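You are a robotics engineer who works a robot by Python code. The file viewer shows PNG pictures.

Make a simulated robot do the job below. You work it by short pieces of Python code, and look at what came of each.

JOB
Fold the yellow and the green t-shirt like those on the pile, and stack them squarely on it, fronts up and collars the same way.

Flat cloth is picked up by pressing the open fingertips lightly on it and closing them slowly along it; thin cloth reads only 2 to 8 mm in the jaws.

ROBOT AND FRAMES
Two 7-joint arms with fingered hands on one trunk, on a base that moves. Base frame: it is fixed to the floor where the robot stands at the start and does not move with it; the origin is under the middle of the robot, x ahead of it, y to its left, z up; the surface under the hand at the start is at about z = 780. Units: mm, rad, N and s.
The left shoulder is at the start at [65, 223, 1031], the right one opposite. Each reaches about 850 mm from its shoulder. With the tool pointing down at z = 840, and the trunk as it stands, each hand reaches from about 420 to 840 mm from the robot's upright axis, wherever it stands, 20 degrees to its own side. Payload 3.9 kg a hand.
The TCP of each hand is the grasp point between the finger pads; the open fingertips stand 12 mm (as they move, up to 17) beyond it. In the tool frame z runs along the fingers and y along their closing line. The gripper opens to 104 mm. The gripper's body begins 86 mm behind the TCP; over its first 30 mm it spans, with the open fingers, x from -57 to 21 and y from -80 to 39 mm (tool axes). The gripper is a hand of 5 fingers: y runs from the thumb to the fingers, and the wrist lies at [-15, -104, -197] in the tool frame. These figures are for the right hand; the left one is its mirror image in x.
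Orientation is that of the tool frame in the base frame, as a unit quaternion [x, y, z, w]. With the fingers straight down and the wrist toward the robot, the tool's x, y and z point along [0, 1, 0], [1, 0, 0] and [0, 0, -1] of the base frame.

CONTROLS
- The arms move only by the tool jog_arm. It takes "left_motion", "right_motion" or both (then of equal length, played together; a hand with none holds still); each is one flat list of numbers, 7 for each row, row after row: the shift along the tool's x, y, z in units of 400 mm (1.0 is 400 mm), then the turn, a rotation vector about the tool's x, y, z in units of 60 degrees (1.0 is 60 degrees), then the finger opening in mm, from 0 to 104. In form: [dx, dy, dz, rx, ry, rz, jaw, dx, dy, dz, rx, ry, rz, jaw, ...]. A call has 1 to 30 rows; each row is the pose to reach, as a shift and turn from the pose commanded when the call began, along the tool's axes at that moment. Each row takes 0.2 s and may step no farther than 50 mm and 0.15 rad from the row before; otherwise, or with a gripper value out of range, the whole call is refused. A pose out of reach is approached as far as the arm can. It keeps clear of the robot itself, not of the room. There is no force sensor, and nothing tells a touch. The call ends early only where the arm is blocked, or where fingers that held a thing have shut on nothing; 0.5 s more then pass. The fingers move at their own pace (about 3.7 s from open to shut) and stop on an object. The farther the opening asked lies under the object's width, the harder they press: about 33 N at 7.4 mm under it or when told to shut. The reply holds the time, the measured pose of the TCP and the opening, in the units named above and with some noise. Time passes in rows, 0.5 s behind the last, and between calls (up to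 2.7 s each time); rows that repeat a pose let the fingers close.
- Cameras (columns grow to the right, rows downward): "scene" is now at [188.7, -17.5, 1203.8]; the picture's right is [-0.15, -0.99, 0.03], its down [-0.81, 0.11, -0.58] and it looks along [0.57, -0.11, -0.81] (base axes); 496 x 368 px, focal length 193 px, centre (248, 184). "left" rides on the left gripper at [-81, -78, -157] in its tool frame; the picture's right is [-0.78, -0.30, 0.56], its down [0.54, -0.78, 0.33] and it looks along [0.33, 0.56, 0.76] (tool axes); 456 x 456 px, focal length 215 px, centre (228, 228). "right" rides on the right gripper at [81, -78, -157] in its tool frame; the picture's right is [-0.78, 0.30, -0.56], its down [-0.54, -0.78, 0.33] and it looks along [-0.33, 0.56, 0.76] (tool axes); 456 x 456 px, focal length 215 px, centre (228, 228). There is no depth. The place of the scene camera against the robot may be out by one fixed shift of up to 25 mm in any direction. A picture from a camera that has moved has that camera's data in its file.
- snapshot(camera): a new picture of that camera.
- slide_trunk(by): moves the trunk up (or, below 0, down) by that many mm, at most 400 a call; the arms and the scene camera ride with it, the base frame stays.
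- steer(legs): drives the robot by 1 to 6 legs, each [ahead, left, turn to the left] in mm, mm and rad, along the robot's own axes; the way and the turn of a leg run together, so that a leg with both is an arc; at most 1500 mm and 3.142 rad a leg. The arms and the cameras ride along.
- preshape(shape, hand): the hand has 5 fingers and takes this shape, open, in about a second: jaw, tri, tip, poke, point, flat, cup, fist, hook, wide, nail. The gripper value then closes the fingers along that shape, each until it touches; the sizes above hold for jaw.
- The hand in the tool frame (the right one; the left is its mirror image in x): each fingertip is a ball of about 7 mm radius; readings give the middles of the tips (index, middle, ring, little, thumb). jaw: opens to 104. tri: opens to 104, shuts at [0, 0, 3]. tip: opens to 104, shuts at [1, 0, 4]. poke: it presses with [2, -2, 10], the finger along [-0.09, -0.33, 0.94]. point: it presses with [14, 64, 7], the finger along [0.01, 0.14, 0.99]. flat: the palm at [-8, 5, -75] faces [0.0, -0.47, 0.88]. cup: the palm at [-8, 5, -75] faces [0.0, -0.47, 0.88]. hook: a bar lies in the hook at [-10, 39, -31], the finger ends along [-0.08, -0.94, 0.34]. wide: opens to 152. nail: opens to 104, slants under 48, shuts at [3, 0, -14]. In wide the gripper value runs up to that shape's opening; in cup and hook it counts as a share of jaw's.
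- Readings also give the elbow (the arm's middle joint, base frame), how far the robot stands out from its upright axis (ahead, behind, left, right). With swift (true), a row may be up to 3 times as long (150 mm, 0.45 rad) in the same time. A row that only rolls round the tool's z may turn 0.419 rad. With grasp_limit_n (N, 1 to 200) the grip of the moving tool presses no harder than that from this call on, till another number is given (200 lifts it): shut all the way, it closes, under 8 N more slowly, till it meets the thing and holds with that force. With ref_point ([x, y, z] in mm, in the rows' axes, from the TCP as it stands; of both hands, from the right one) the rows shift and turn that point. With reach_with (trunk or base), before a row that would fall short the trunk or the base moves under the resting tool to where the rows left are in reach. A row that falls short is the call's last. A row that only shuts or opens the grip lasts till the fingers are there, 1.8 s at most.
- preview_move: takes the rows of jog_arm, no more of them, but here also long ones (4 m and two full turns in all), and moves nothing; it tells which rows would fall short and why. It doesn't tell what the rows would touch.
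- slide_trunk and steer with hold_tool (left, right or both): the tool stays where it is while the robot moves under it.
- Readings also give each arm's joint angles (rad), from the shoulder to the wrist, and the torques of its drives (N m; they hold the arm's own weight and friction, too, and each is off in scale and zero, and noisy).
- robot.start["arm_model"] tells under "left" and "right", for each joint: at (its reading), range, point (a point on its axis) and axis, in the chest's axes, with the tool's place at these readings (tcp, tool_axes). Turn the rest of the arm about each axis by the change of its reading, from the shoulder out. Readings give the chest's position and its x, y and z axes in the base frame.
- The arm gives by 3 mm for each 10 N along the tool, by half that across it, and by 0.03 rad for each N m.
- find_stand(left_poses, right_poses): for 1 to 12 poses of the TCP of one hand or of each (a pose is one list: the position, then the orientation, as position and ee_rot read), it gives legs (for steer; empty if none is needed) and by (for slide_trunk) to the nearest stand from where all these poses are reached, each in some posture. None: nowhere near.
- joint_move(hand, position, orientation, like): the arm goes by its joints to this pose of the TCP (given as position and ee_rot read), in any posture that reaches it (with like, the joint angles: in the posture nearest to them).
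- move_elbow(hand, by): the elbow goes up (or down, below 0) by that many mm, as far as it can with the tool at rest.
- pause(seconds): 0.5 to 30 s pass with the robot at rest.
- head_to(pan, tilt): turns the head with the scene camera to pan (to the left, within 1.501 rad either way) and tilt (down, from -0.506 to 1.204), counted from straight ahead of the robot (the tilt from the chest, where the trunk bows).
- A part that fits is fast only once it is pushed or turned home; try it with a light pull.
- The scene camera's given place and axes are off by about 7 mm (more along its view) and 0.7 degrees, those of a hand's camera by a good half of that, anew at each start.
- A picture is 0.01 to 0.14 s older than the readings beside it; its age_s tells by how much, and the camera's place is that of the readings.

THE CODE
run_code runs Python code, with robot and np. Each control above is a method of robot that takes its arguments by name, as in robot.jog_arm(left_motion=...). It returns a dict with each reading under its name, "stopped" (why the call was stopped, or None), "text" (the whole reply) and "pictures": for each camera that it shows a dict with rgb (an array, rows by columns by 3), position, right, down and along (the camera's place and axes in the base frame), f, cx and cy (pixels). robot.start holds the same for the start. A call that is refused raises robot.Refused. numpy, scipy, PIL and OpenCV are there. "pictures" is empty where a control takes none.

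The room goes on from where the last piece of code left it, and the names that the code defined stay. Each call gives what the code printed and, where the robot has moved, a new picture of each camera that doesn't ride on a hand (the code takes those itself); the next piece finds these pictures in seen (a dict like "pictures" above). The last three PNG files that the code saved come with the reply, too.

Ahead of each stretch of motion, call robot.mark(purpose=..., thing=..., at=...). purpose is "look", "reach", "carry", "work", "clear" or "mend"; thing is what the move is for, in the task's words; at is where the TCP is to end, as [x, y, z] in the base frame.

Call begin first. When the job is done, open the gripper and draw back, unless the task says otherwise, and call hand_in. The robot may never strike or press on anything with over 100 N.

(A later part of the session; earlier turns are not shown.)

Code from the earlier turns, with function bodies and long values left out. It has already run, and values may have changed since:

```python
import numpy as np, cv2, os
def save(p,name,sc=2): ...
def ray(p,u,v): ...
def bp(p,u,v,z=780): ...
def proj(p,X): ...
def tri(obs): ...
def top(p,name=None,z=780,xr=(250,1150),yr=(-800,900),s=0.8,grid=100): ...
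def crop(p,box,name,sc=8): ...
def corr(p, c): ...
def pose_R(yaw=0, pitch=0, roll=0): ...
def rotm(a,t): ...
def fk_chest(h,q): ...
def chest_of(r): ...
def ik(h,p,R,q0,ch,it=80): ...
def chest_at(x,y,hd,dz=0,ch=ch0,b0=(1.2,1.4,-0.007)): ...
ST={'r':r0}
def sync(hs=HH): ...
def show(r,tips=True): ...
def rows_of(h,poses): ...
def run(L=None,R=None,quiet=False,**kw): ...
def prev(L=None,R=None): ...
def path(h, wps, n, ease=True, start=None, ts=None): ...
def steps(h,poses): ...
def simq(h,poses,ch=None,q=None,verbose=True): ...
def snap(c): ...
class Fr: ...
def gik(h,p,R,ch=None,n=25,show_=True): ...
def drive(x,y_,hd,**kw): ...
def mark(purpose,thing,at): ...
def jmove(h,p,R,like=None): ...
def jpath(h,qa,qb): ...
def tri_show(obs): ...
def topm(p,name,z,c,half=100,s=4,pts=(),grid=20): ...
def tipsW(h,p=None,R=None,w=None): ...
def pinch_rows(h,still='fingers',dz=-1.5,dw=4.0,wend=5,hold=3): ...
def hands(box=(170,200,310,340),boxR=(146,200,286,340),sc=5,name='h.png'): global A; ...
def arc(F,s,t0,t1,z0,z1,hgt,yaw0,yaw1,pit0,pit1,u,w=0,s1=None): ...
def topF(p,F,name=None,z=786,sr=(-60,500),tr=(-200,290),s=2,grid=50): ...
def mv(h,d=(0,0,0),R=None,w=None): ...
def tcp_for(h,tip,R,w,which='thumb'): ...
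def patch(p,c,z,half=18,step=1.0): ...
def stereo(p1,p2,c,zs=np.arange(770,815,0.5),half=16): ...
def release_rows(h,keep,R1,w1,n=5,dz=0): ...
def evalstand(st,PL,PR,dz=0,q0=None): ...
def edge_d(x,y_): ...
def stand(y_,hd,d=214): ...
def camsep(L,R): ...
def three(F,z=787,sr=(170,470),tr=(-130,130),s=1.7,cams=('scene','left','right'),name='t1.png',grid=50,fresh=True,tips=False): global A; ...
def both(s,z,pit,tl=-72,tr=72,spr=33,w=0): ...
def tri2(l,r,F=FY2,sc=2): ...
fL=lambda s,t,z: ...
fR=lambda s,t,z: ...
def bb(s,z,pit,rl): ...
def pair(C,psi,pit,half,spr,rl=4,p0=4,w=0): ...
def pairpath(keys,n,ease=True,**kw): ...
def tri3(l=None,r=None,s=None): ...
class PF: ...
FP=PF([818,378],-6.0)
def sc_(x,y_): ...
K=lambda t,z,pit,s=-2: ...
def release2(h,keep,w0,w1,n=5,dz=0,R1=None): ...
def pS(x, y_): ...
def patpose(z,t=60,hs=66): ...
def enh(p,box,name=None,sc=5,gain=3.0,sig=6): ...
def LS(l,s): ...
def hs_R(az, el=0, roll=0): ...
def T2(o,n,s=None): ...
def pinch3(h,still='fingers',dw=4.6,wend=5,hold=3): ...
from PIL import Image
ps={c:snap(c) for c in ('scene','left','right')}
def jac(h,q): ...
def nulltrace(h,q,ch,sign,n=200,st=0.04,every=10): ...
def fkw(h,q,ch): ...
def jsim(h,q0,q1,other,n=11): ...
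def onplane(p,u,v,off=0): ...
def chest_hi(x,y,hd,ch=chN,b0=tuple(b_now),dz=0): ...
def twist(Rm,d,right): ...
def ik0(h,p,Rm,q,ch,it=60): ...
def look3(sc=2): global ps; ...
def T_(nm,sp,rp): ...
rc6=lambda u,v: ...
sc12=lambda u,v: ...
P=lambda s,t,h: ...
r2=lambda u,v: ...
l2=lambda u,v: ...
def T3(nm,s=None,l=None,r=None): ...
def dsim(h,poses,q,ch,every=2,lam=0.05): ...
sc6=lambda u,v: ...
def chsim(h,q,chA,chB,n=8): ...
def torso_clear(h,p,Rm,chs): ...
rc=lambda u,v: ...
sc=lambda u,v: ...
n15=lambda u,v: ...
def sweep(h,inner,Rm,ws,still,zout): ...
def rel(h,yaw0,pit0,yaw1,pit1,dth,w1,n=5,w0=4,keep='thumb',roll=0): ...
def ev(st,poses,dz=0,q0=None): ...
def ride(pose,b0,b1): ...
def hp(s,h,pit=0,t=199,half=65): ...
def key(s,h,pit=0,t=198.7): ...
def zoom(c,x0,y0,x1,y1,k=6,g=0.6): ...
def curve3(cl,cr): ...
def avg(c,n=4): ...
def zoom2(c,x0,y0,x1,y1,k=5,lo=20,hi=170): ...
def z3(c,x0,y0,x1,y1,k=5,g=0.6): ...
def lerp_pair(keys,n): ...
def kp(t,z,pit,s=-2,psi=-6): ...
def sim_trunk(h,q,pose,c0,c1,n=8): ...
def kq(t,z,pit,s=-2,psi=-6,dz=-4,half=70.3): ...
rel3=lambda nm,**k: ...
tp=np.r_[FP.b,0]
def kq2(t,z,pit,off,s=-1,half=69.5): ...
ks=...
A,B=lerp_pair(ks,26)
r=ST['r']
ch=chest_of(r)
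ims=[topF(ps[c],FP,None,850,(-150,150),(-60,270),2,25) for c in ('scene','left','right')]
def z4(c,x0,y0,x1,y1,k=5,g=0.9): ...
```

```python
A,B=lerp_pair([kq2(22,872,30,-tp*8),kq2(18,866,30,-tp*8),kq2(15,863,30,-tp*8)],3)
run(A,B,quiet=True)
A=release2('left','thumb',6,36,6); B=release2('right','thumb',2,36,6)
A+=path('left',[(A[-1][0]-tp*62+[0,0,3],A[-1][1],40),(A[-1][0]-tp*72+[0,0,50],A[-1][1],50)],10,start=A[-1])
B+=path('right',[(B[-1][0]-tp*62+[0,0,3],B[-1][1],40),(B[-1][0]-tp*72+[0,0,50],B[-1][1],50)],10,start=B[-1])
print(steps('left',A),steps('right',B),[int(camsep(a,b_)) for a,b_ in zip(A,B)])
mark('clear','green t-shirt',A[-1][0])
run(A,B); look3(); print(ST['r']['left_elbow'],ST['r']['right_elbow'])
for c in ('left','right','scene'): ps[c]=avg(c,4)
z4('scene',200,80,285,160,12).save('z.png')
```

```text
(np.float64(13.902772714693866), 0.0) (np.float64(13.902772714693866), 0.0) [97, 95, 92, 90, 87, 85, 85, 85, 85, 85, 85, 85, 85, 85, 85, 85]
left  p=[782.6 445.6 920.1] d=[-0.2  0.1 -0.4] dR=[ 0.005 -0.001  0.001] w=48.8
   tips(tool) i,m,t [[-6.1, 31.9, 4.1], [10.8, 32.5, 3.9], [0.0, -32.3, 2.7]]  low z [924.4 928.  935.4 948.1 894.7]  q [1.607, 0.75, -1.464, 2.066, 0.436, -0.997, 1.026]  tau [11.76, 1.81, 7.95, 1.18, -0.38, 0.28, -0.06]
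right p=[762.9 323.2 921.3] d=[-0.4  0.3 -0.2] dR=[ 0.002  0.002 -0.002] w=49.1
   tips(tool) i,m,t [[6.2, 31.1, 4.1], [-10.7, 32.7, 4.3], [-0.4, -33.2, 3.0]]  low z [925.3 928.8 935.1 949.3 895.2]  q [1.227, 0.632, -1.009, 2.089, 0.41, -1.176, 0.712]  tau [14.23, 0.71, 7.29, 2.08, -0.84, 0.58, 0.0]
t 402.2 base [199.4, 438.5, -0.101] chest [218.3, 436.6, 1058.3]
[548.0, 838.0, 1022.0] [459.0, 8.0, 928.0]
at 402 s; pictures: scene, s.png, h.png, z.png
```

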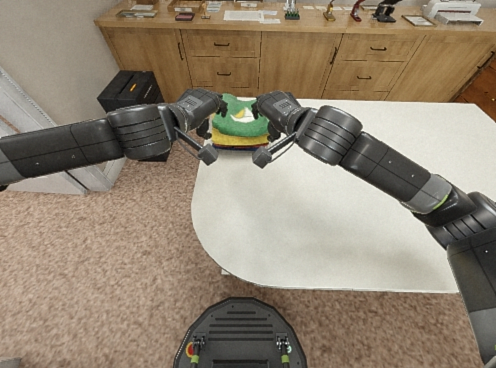

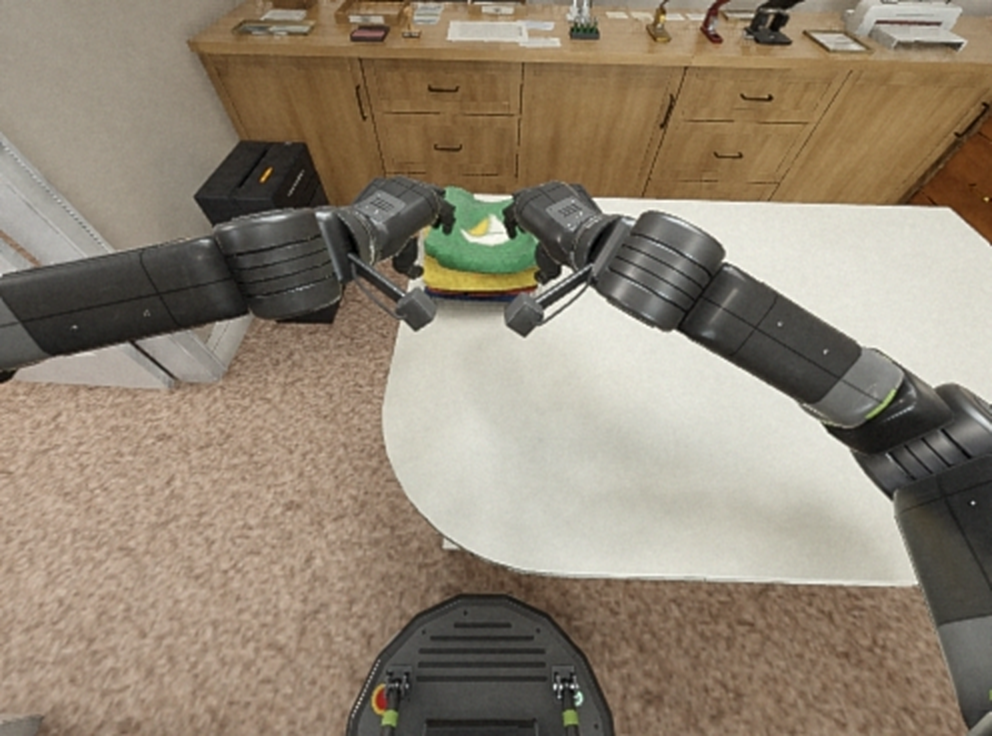

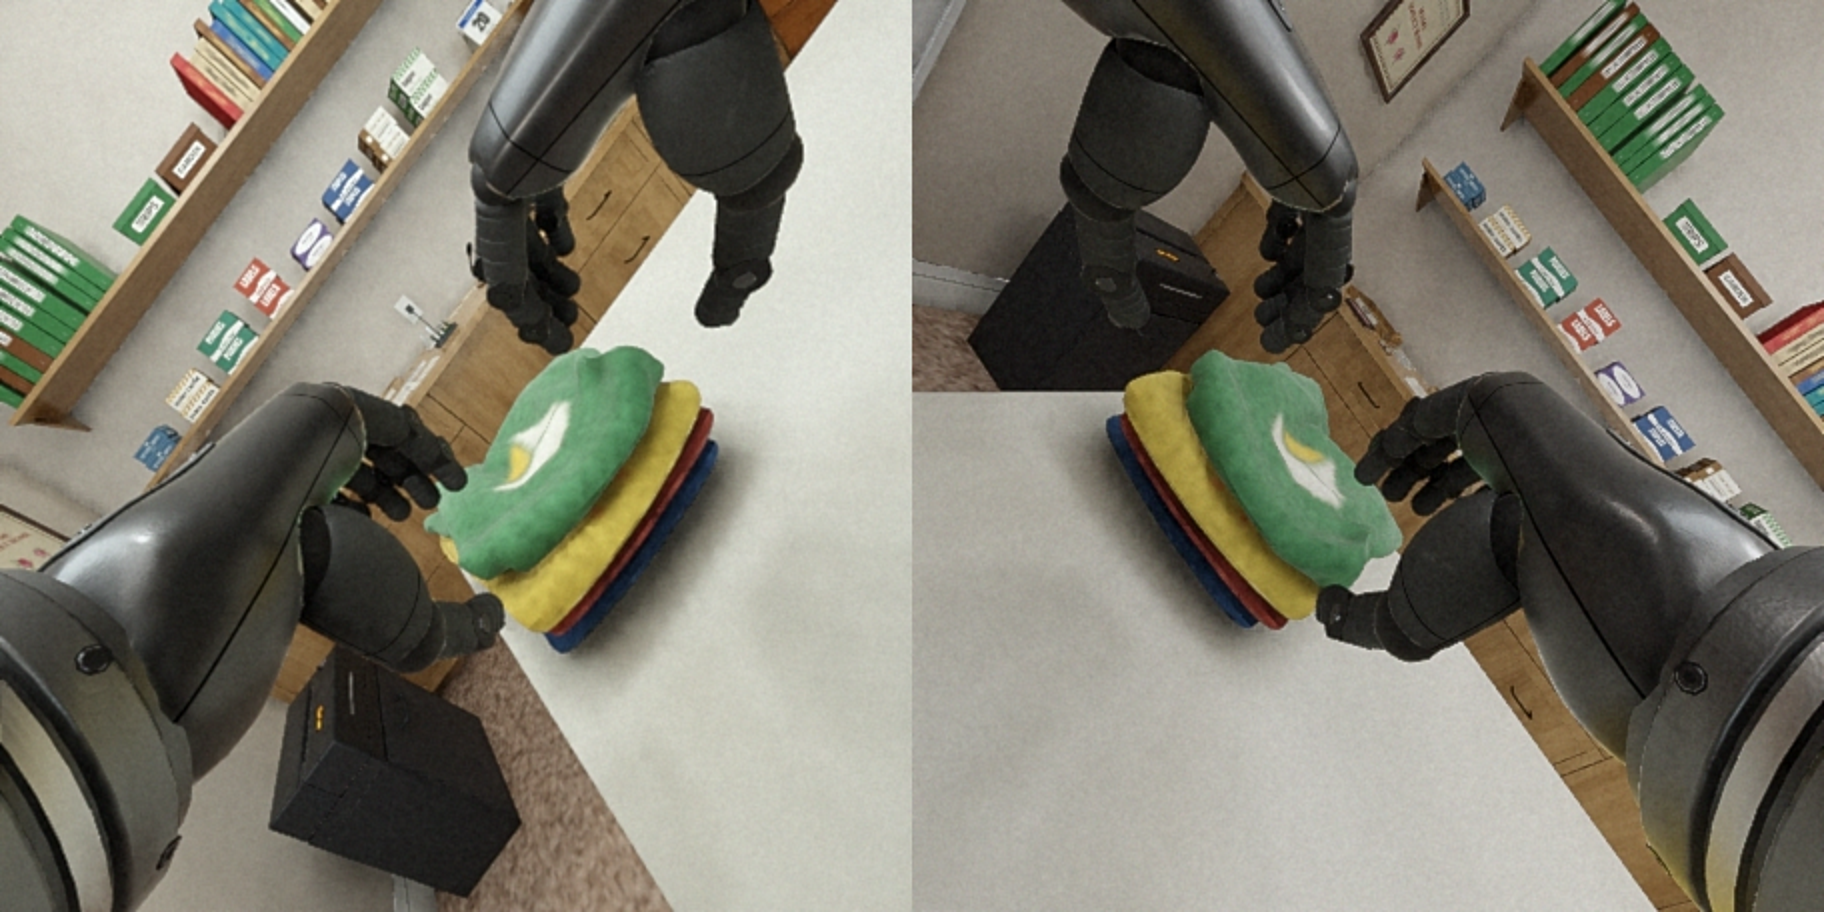

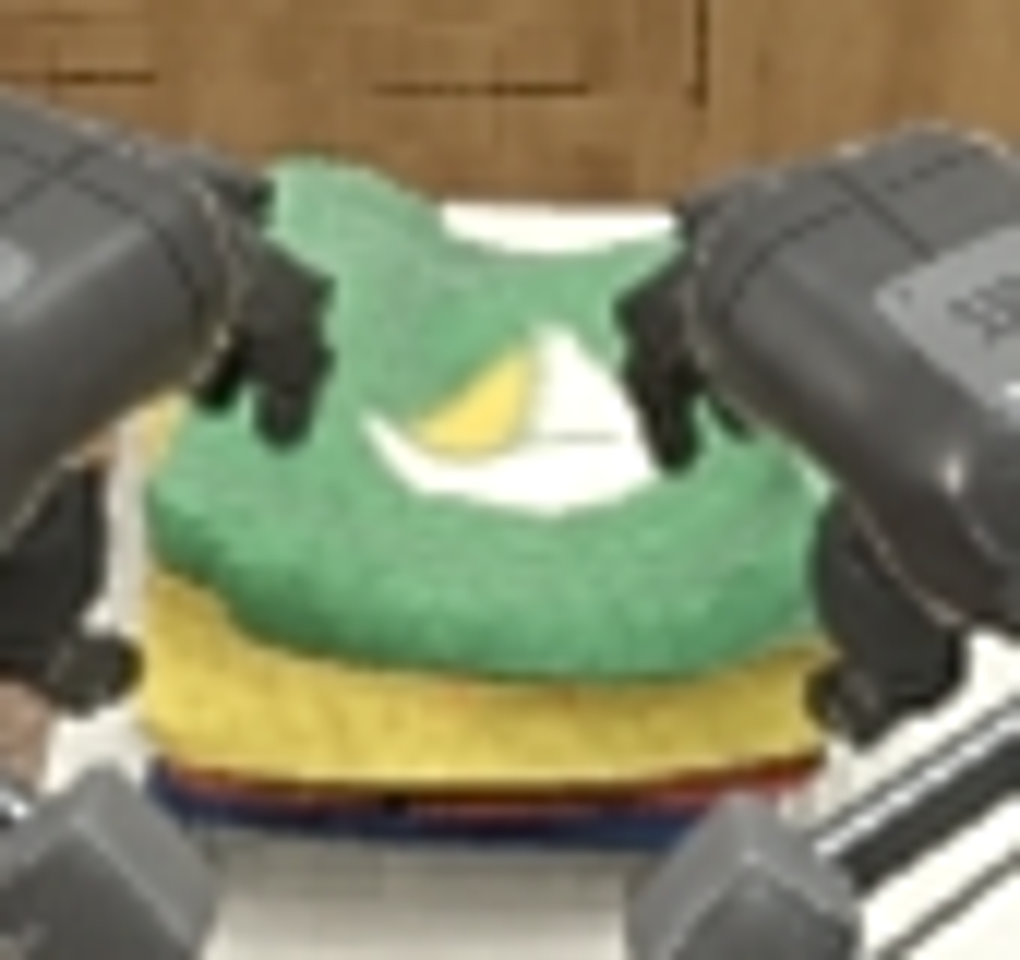

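```python
eL,eR=patpose(960,t=130,hs=66)
mL,mR=pair(FP.p(-2,30,962),-6,12,half=64,spr=20,rl=9,p0=2,w=75)
A=path('left',[mL,eL],14); B=path('right',[mR,eR],14)
print(steps('left',A),steps('right',B),[int(camsep(a,b_)) for a,b_ in zip(A,B)])
r=ST['r']; ch=chest_of(r); dsim('left',A,r['left_joint angles'],ch,7); dsim('right',B,r['right_joint angles'],ch,7)
pv=prev(A,B)
if 'every row is in reach' in pv['text']:
    mark('reach','green t-shirt on the pile',patpose(865,t=130)[0][0]); run(A,B); look3()
    for c in ('left','right','scene'): ps[c]=avg(c,4)
    ims=[topF(ps[c],FP,None,852,(-150,150),(-60,270),2,25) for c in ('scene','left','right')]
    Image.fromarray(np.hstack(ims)).save('t.png')
```

```text
(np.float64(17.54186877316567), 0.06246547212481097) (np.float64(17.63885126181261), 0.062465472124811024) [84, 83, 83, 82, 82, 81, 81, 81, 81, 82, 82, 83, 83, 83]
left 6 [ 1.79  0.59 -1.42  1.6   1.09 -1.    0.76] 0.0 [ 575.  793. 1070.]
left 13 [ 1.83  0.15 -1.33  0.57  1.48 -1.09  0.25] 0.0 [ 604.  652. 1087.]
right 6 [ 1.46  0.46 -0.93  1.6   0.86 -1.28  0.58] 0.0 [512.  52. 983.]
right 13 [ 1.72  0.09 -0.89  0.58  1.06 -1.21  0.23] 0.0 [ 558.  165. 1059.]
every row is in reach
left fingertips at the last pose, as now bent (base frame): [[983.0, 416.0, 958.0], [988.0, 431.0, 954.0], [995.0, 447.0, 955.0], [1001.0, 463.0, 963.0], [924.0, 442.0, 957.0]]
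right fingertips at the last pose, as now bent (base frame): [[970.0, 312.0, 958.0], [974.0, 295.0, 954.0], [976.0, 278.0, 954.0], [980.0, 261.0, 963.0], [908.0, 298.0, 956.0]]
left  p=[954.9 431.9 960.3] d=[ 0.5 -0.1  0.3] dR=[-0.    -0.001 -0.002] w=98.3
   tips(tool) i,m,t [[-6.4, 54.9, 4.0], [11.1, 56.9, 4.3], [0.4, -58.0, 1.5]]  low z [951.8 947.7 947.3 962.1 950.7]  q [1.824, 0.166, -1.319, 0.609, 1.459, -1.098, 0.267]  tau [15.76, 0.86, 4.08, 1.57, 0.27, 0.87, 0.01]
right p=[941.3 301.  960.3] d=[0.7 0.2 0.3] dR=[-0.001  0.     0.004] w=96.3
   tips(tool) i,m,t [[6.0, 56.6, 3.0], [-11.0, 56.2, 4.0], [0.2, -58.2, 2.0]]  low z [952.7 947.9 948.  962.3 950.4]  q [1.709, 0.099, -0.876, 0.616, 1.038, -1.23, 0.244]  tau [20.26, 0.22, 4.03, 3.82, -0.03, 0.81, 0.09]
t 405.6 base [199.4, 438.5, -0.101] chest [220.1, 436.4, 1058.5]
at 406 s; pictures: scene, s.png, h.png, t.png
```

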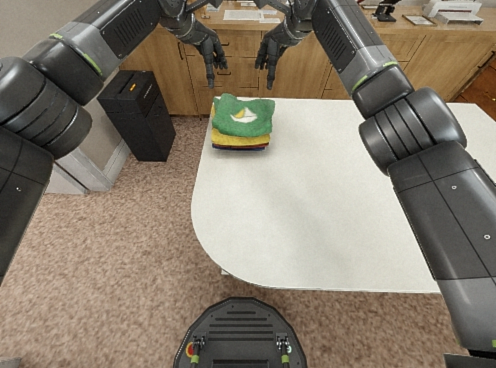

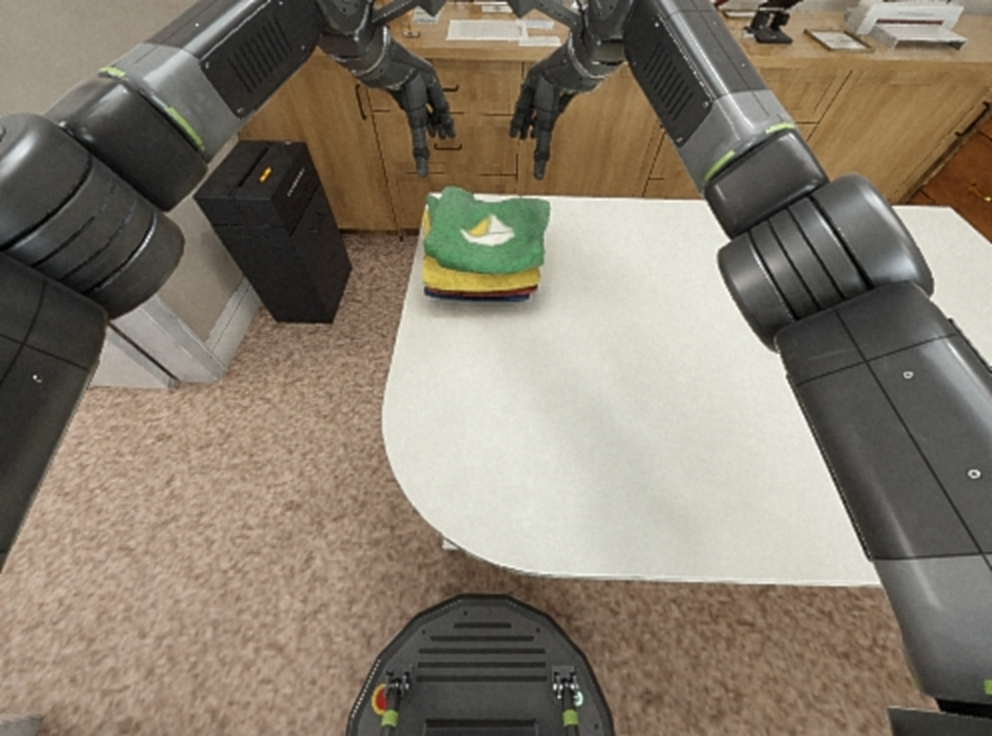

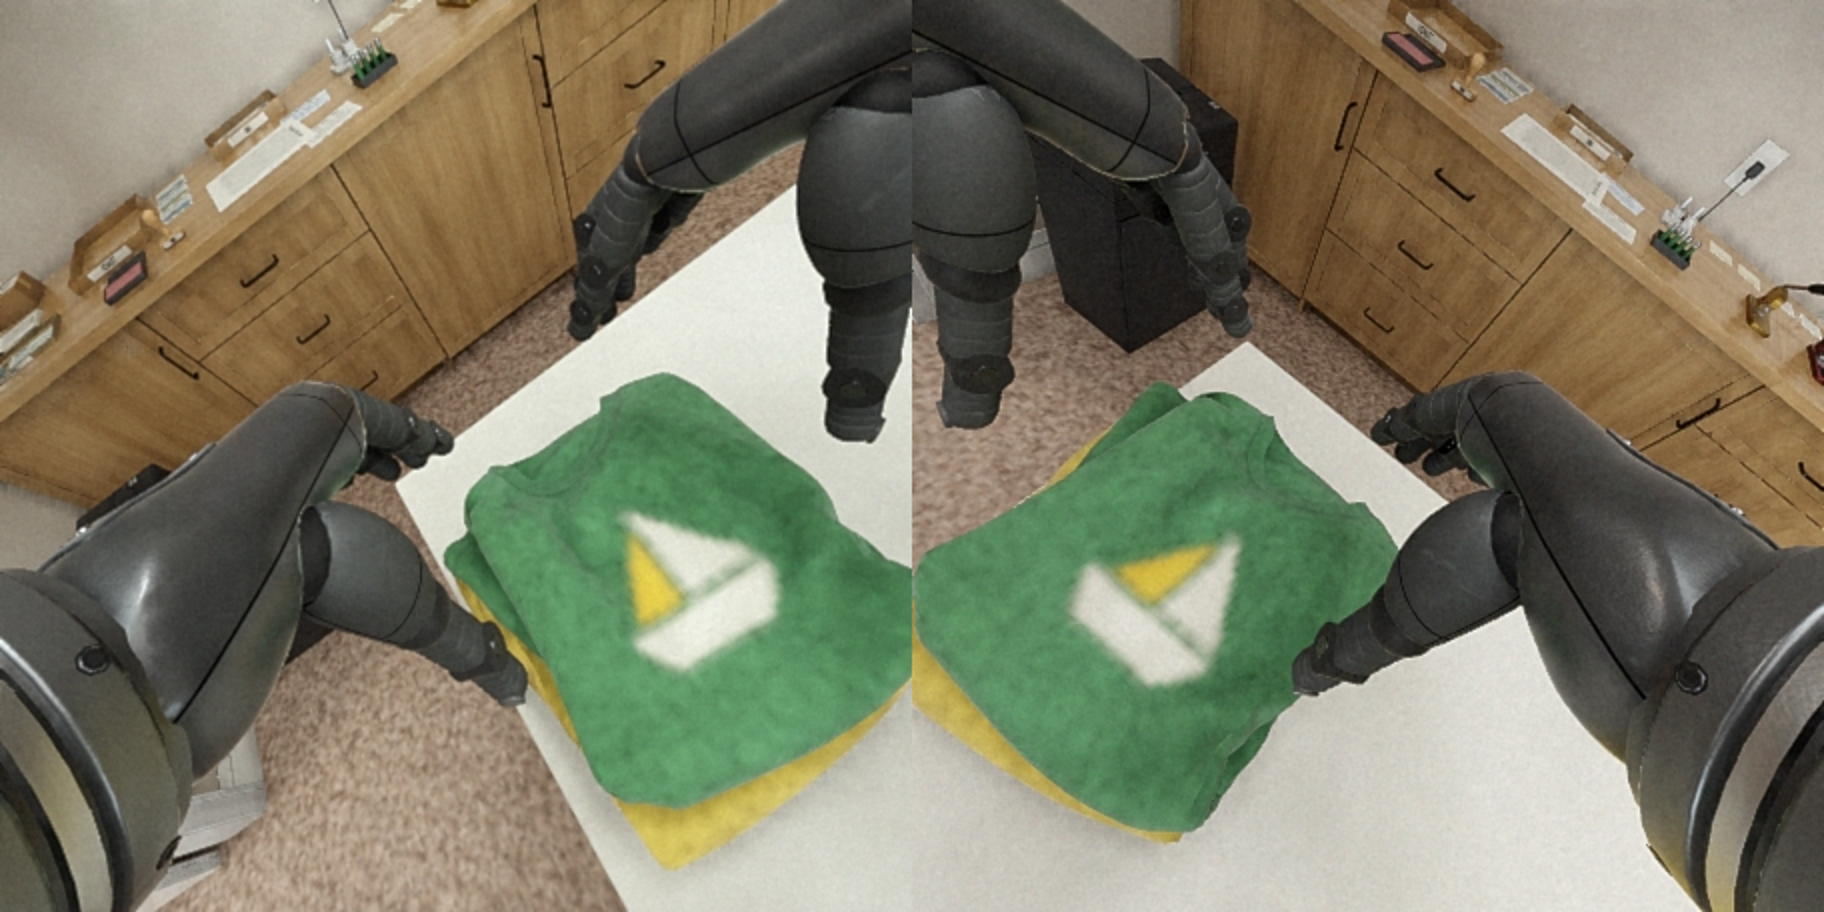

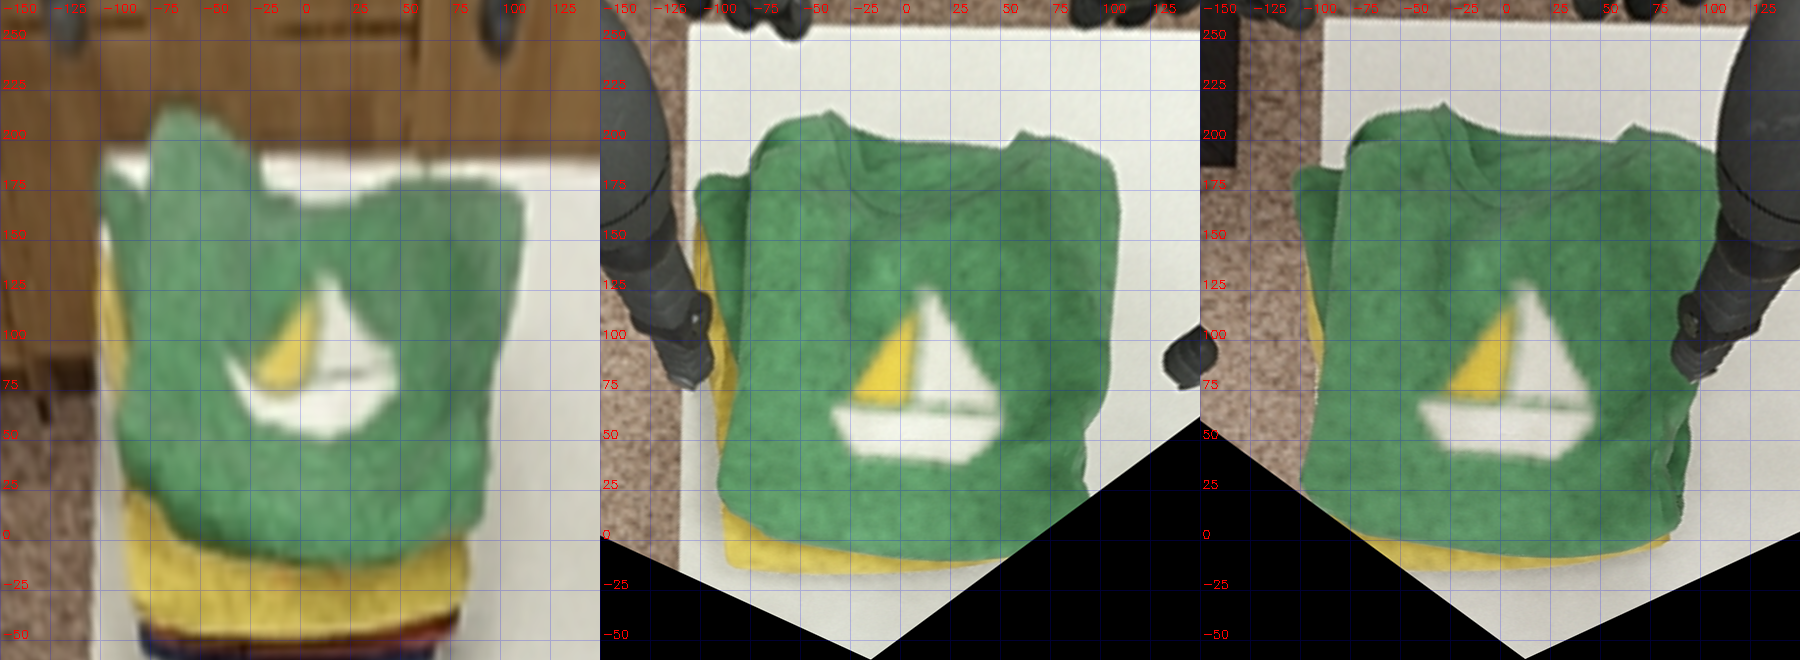

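```python
from scipy.ndimage import gaussian_filter as gf
def rect(p,z,sr,tr,s=1):
    ss=np.arange(sr[0],sr[1],1/s); tt=np.arange(tr[1],tr[0],-1/s)
    Sg,Tg=np.meshgrid(ss,tt); G=np.concatenate([FP.H+Sg[...,None]*FP.a+Tg[...,None]*FP.b,np.full(Sg.shape+(1,),z)],-1)
    uv,a=proj(p,G); uv=uv-0.5
    return cv2.remap(np.ascontiguousarray(p['rgb']).astype(np.float32),uv[...,0].astype(np.float32),uv[...,1].astype(np.float32),cv2.INTER_CUBIC)
def hmap(pl,pr,sr=(-120,125),tr=(-35,235),zs=np.arange(815,900,2.0),sig=7):
    S=[]
    for z in zs:
        a=rect(pl,z,sr,tr)[...,1]; b=rect(pr,z,sr,tr)[...,1]
        a=np.log(a.clip(5)); b=np.log(b.clip(5)); a=gf(a,1)-gf(a,5); b=gf(b,1)-gf(b,5)
        a=a/np.sqrt(gf(a*a,4)+1e-5); b=b/np.sqrt(gf(b*b,4)+1e-5)
        S.append(gf(a*b,sig))
    S=np.array(S); return zs[S.argmax(0)],S.max(0)
for c in ('left','right'): ps[c]=avg(c,8)
H,Q=hmap(ps['left'],ps['right'])
print('t\\s ',' '.join('%4d'%s for s in range(-90,111,20)))
for t in range(200,-11,-20): print('%4d'%t,' '.join(('%4d'%H[235-t,s+120] if Q[235-t,s+120]>0.4 else '   .') for s in range(-90,111,20)))
ps_top=dict(ps)
```

```text
t\s   -90  -70  -50  -30  -10   10   30   50   70   90  110
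 200    .  865  875  839  833    .    .    .    .    .    .
 180    .    .    .    .  825    .    .    .  851    .    .
 160    .  871    .    .    .    .  863  861  857    .    .
 140    .  873    .  875  859  899  863  859  863    .    .
 120  823  875    .  869  863  855  855  863  865    .    .
 100  855    .  881    .  861  857  855  865  865    .    .
  80    .    .    .  871  863  859  859  865    .    .    .
  60    .    .  873  865  825  859  867  865    .    .    .
  40    .    .  869  867  863  815  871  871    .  847    .
  20    .    .    .  867    .  859  861    .    .    .    .
   0    .    .  815  815  859    .  859    .    .    .    .
at 406 s; pictures: none, as the robot has not moved
```

```python
def pp(z,t,s=3,hs=63): return pair(FP.p(s,t,z),-6,0,half=hs,spr=13,rl=13,p0=1,w=100)
print(camsep(*pp(858,126)))
for h,g in zip(('left','right'),pp(858,126,8)): print([np.round(FP.st(x)).tolist()+[float(round(x[2]))] for x in tipsW(h,*g)])
for h,g in zip(('left','right'),pp(858,78,-2)): print([np.round(FP.st(x)).tolist()+[float(round(x[2]))] for x in tipsW(h,*g)])
def seq(i,h):
    a=path(h,[pp(895,126,8)[i],pp(857,126,8)[i]],11); a+=[a[-1]]
    a+=path(h,[pp(893,122,7)[i],pp(900,102,3)[i],pp(890,80,-2)[i],pp(857,78,-2)[i]],14,start=a[-1]); a+=[a[-1]]
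    a+=path(h,[pp(900,78,-2)[i],pp(955,100,0)[i]],9,start=a[-1]); return a
A=seq(0,'left'); B=seq(1,'right'); print(len(A),steps('left',A))
mark('work','pat the green t-shirt flat on the pile',pp(857,78,-2)[0][0])
run(A[:12],B[:12]); look3()
```

```text
77.0
[[-36.0, 180.0, 856.0], [-52.0, 184.0, 853.0], [-67.0, 69.0, 854.0]]
[[52.0, 180.0, 856.0], [68.0, 184.0, 853.0], [83.0, 69.0, 854.0]]
[[-46.0, 132.0, 856.0], [-62.0, 136.0, 853.0], [-77.0, 21.0, 854.0]]
[[42.0, 132.0, 856.0], [58.0, 136.0, 853.0], [73.0, 21.0, 854.0]]
36 (np.float64(13.672255249355755), 3.365363543395006e-16)
left  p=[949.4 419.5 857.7] d=[ 0.3 -0.   0.7] dR=[ 0.     0.002 -0.001] w=98.3
   tips(tool) i,m,t [[-6.4, 54.9, 4.0], [11.1, 56.9, 4.3], [0.4, -58.0, 1.5]]  low z [849.1 844.9 844.6 859.3 848.3]  q [1.662, 0.199, -1.382, 0.723, 1.396, -0.932, 0.349]  tau [15.61, 0.51, 4.41, 0.73, 0.21, 0.58, -0.2]
right p=[936.2 294.6 856.9] d=[ 0.3  0.4 -0.1] dR=[-0.001  0.     0.004] w=96.5
   tips(tool) i,m,t [[6.0, 56.6, 3.0], [-11.0, 56.2, 4.0], [0.2, -58.2, 2.0]]  low z [849.3 844.5 844.6 858.9 847. ]  q [1.508, 0.173, -0.927, 0.759, 1.012, -1.094, 0.284]  tau [19.7, -0.07, 4.47, 3.56, 0.0, 0.58, -0.02]
t 408.5 base [199.4, 438.5, -0.101] chest [219.6, 436.2, 1059.1]
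at 409 s; pictures: scene, s.png, h.png
```

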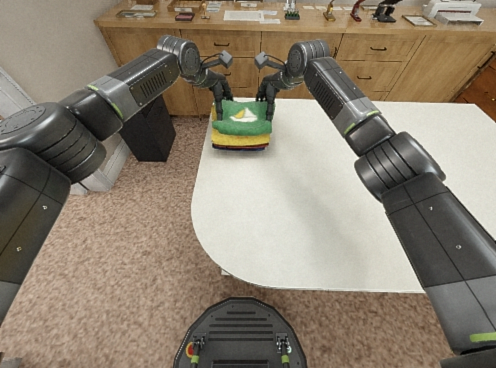

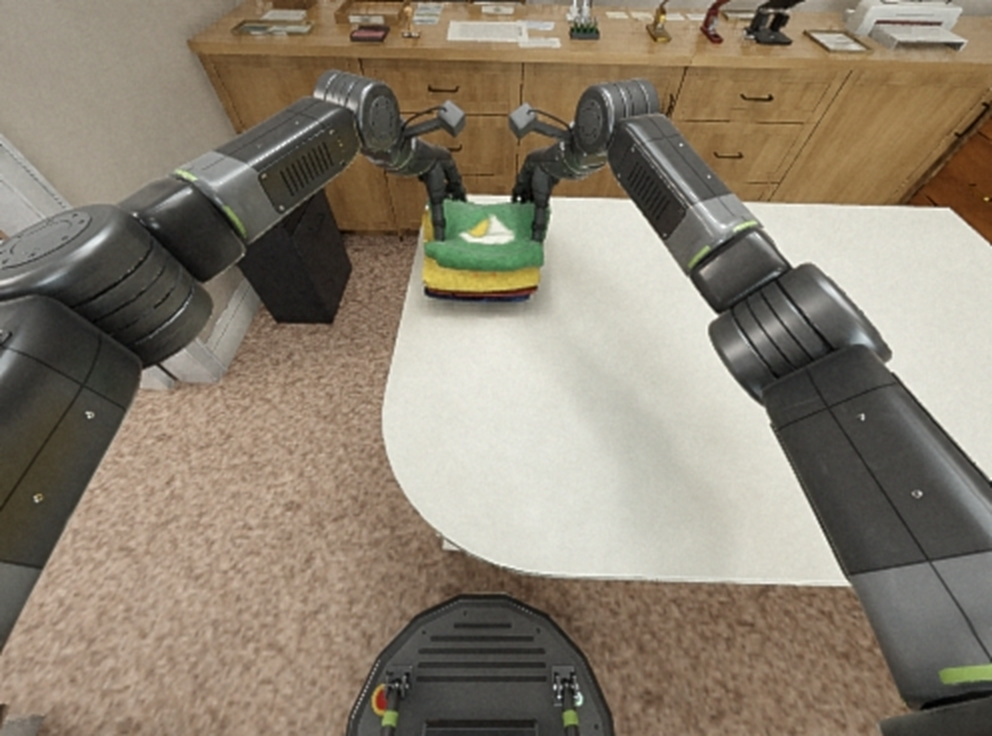

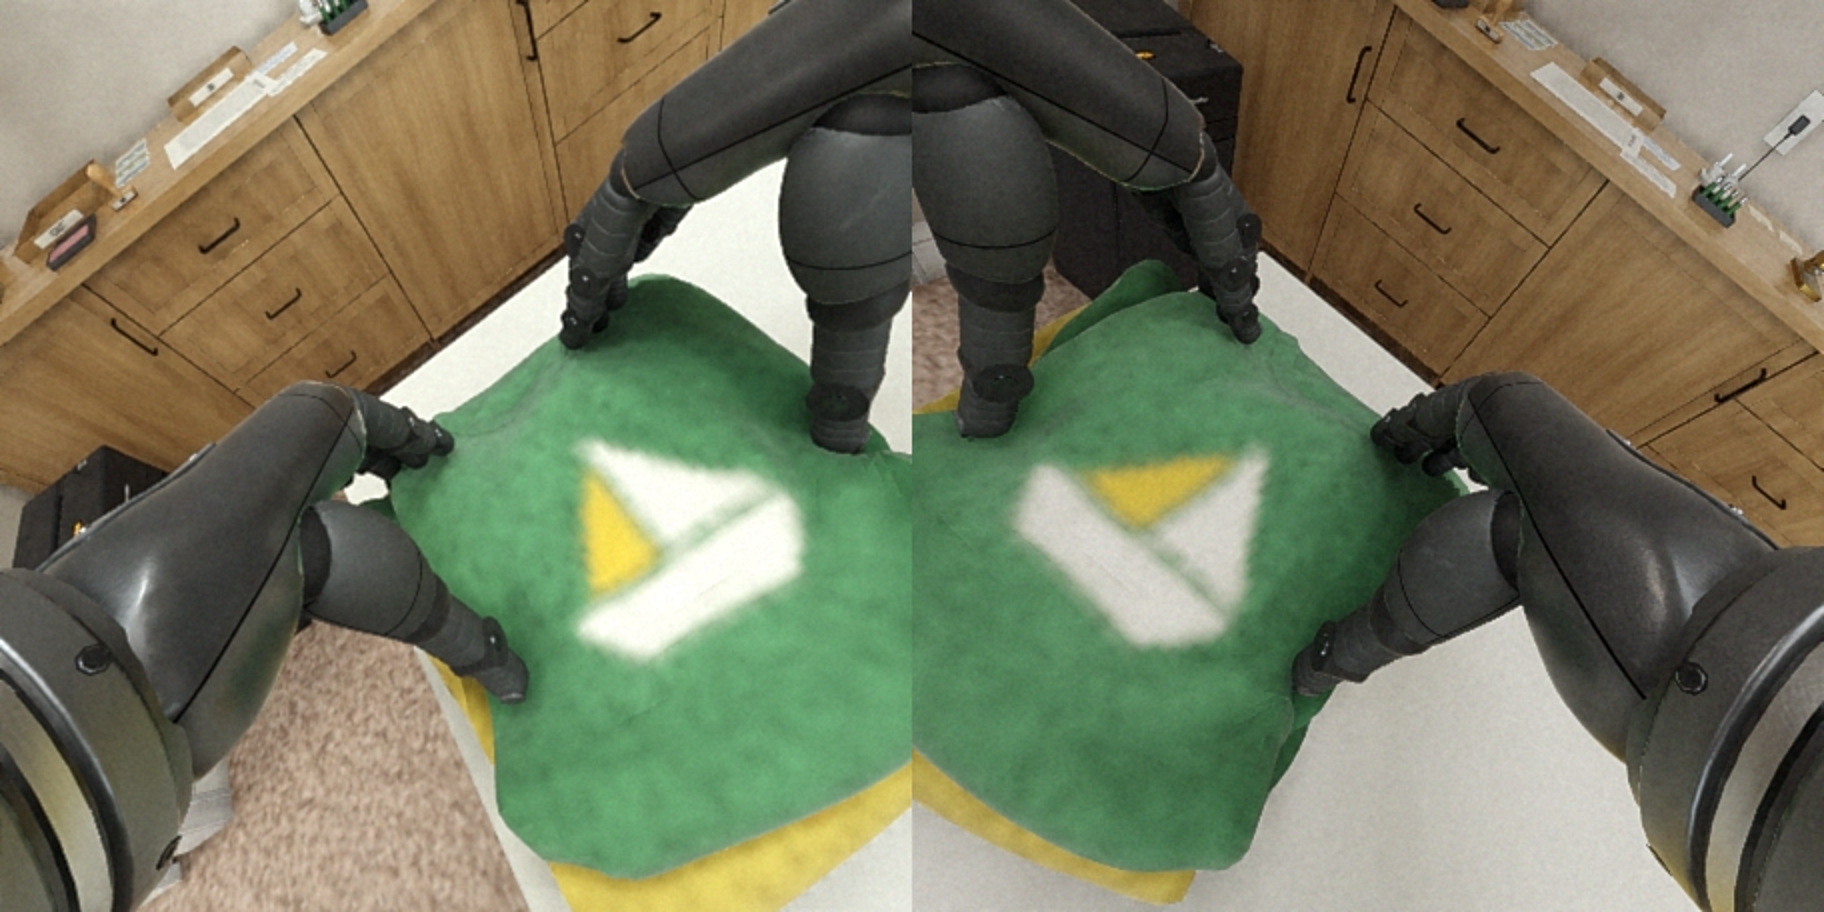

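```python
def seq2(i,h):
    a=path(h,[pp(890,122,7)[i],pp(898,102,3)[i],pp(888,80,-2)[i],pp(852,78,-2)[i]],14); a+=[a[-1]]
    a+=path(h,[pp(900,78,-2)[i],pp(950,100,0)[i]],9,start=a[-1]); return a
A=seq2(0,'left'); B=seq2(1,'right'); print(steps('left',A))
run(A,B); look3()
for c in ('left','right','scene'): ps[c]=avg(c,8)
ims=[topF(ps[c],FP,None,855,(-150,150),(-60,270),2,25) for c in ('scene','left','right')]
Image.fromarray(np.hstack(ims)).save('t.png')
H,Q=hmap(ps['left'],ps['right'],zs=np.arange(830,895,2.0))
print('t\\s ',' '.join('%4d'%s for s in range(-90,111,20)))
for t in range(200,-11,-20): print('%4d'%t,' '.join(('%4d'%H[235-t,s+120] if Q[235-t,s+120]>0.35 else '   .') for s in range(-90,111,20)))
```

```text
(np.float64(13.585407748286114), 1.2644456415343506e-16)
left  p=[924.1 430.3 950.1] d=[0.1 0.1 0.1] dR=[-0.    -0.001 -0.002] w=95.7
   tips(tool) i,m,t [[-6.4, 54.9, 4.0], [11.1, 56.9, 4.3], [-1.3, -56.1, 2.4]]  low z [941.6 937.5 937.1 951.9 940. ]  q [1.801, 0.3, -1.37, 0.92, 1.414, -1.089, 0.466]  tau [14.88, 1.12, 5.18, 0.61, 0.03, 0.81, -0.04]
right p=[910.8 305.1 950.2] d=[-0.1  0.2  0.2] dR=[-0.001  0.     0.004] w=99.4
   tips(tool) i,m,t [[6.0, 56.6, 3.0], [-11.0, 56.2, 4.0], [0.2, -58.2, 2.0]]  low z [942.6 937.8 936.4 952.2 940.3]  q [1.613, 0.215, -0.895, 0.929, 1.014, -1.295, 0.405]  tau [20.51, -0.22, 5.48, 3.0, -0.2, 0.7, -0.03]
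t 414.8 base [199.4, 438.5, -0.101] chest [219.8, 436.3, 1058.7]
t\s   -90  -70  -50  -30  -10   10   30   50   70   90  110
 200    .  858    .  832    .    .    .    .    .    .    .
 180    .  864    .    .    .    .    .    .  848    .    .
 160    .  862    .    .    .  854  858    .  852    .  830
 140  876  864    .  888  858  858  858  852  856    .  836
 120  854  864    .  868  894  854  850  856  858    .    .
 100    .    .    .    .  860  858  852  862  860    .    .
  80    .    .    .  862  864  858  858  862    .    .    .
  60    .    .  868  858  830  862  862  864    .    .    .
  40    .    .  868  862  830  830  874  866  860  854    .
  20    .    .  870  868    .    .  860    .  860  856    .
   0    .  836    .    .  858  858  858  858  862    .    .
at 415 s; pictures: scene, s.png, h.png, t.png
```

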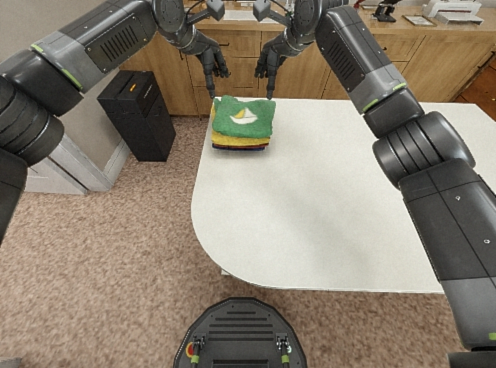

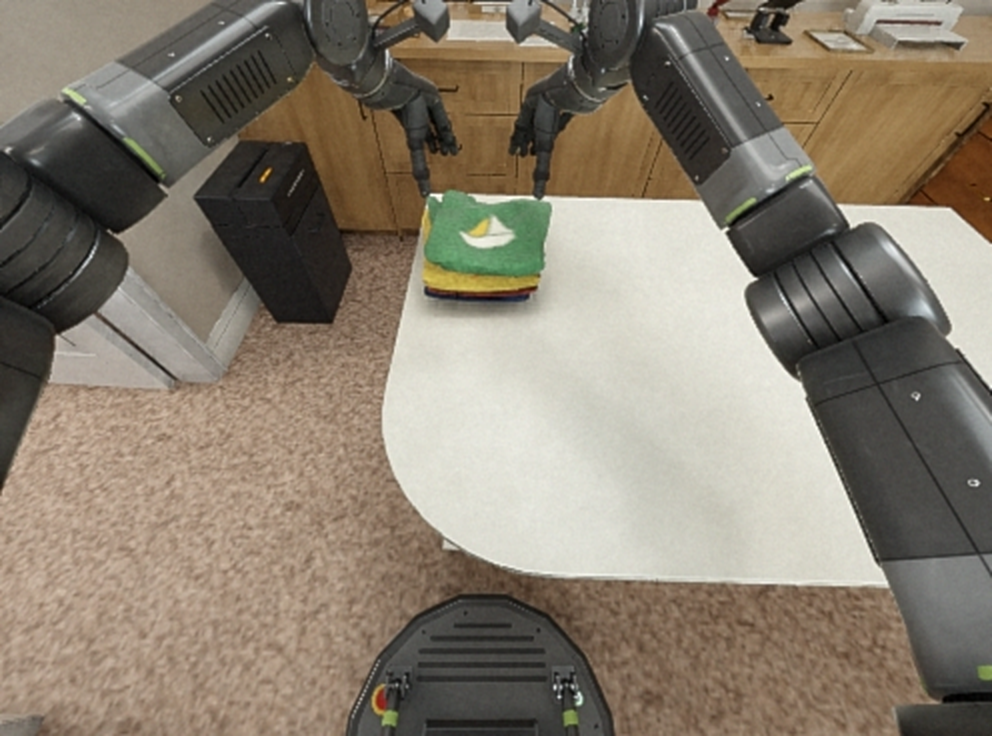

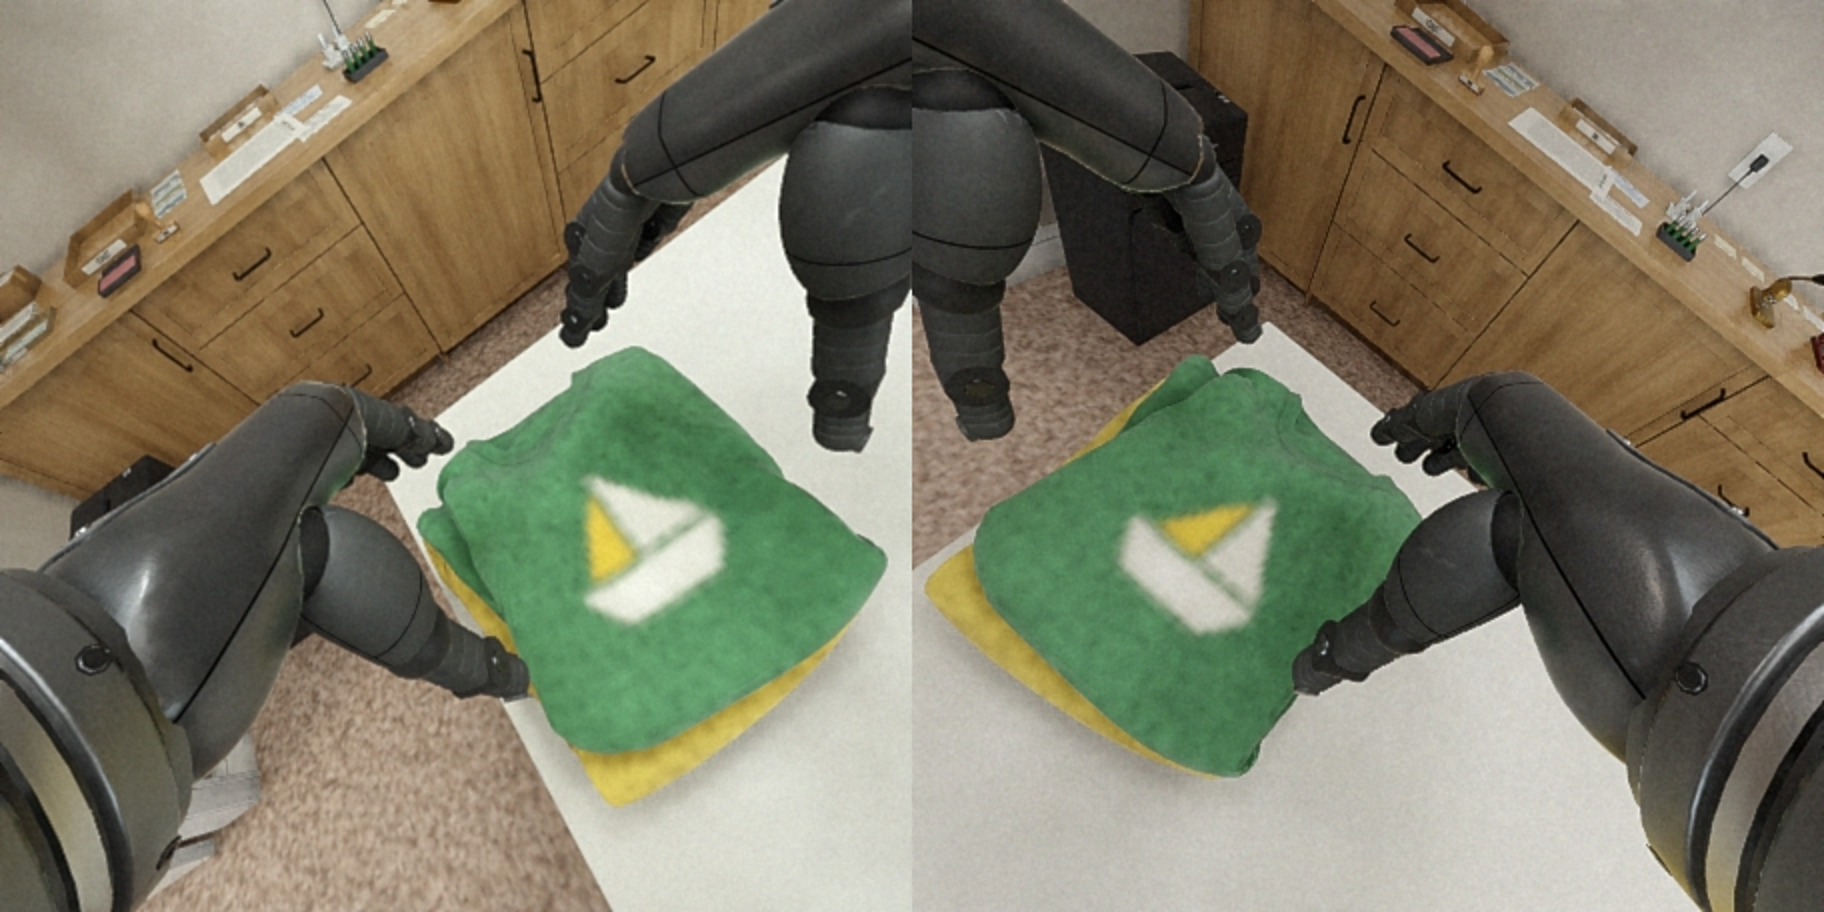

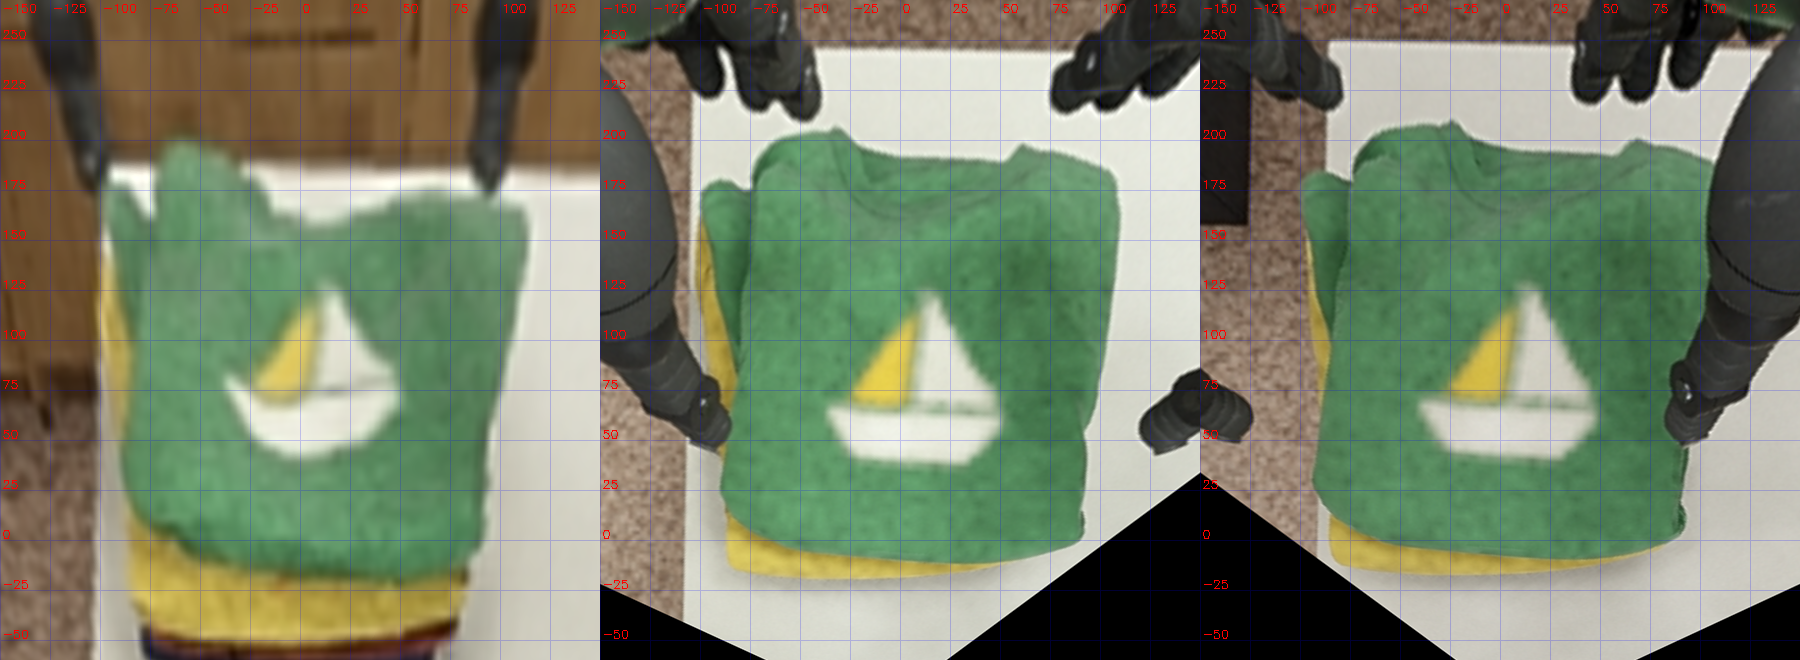

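```python
z4('scene',200,85,285,160,12).save('z.png')
Image.fromarray(np.hstack([z4('left',180,160,456,420,3),z4('right',0,160,276,420,3)])).save('z2.png')
rel3('right shoulder',scene=(275,102),left=l2(640,347))
rel3('collar tip R',left=l2(572,374),right=r2(1388,476))
rel3('collar tip L',left=l2(467,441),right=r2(1300,394))
rel3('hem corner L',left=l2(420,520),right=r2(1192,356),scene=(214,98.5))
rel3('near R',left=l2(886,562),right=r2(1245,773))
rel3('near L',left=l2(560,725),right=r2(985,520))
rel3('yellow near L',left=l2(617,804),right=r2(926,586))
rel3('sail',left=l2(590,476),right=r2(1274,497))
rel3('hull L',left=l2(586,603),right=r2(1133,514)); rel3('hull R',left=l2(722,520),right=r2(1250,622))
```

```text
right shoulder [118. 194.] 835 [[0.2, -0.2], [-0.2, 0.5]]
collar tip R [ 68. 215.] 834 [[-0.2, -0.3], [-0.2, 0.3]]
collar tip L [-32. 230.] 828 [[-0.3, -0.4], [-0.3, 0.3]]
hem corner L [-97. 177.] 856 [[-1.2, 1.1], [0.7, 1.1], [0.2, -0.3]]
near R [92.  2.] 848 [[-2.8, -2.2], [-1.9, 2.8]]
near L [-83.  24.] 873 [[0.4, 0.6], [0.6, -0.5]]
yellow near L [-82. -12.] 855 [[-1.0, -1.6], [-1.7, 1.1]]
sail [ 13. 121.] 870 [[-1.1, -1.5], [-1.2, 1.4]]
hull L [-37.  63.] 875 [[-1.2, -1.6], [-1.4, 1.4]]
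hull R [48. 57.] 867 [[-1.3, -1.4], [-1.2, 1.5]]
at 415 s; pictures: z.png, z2.png
```

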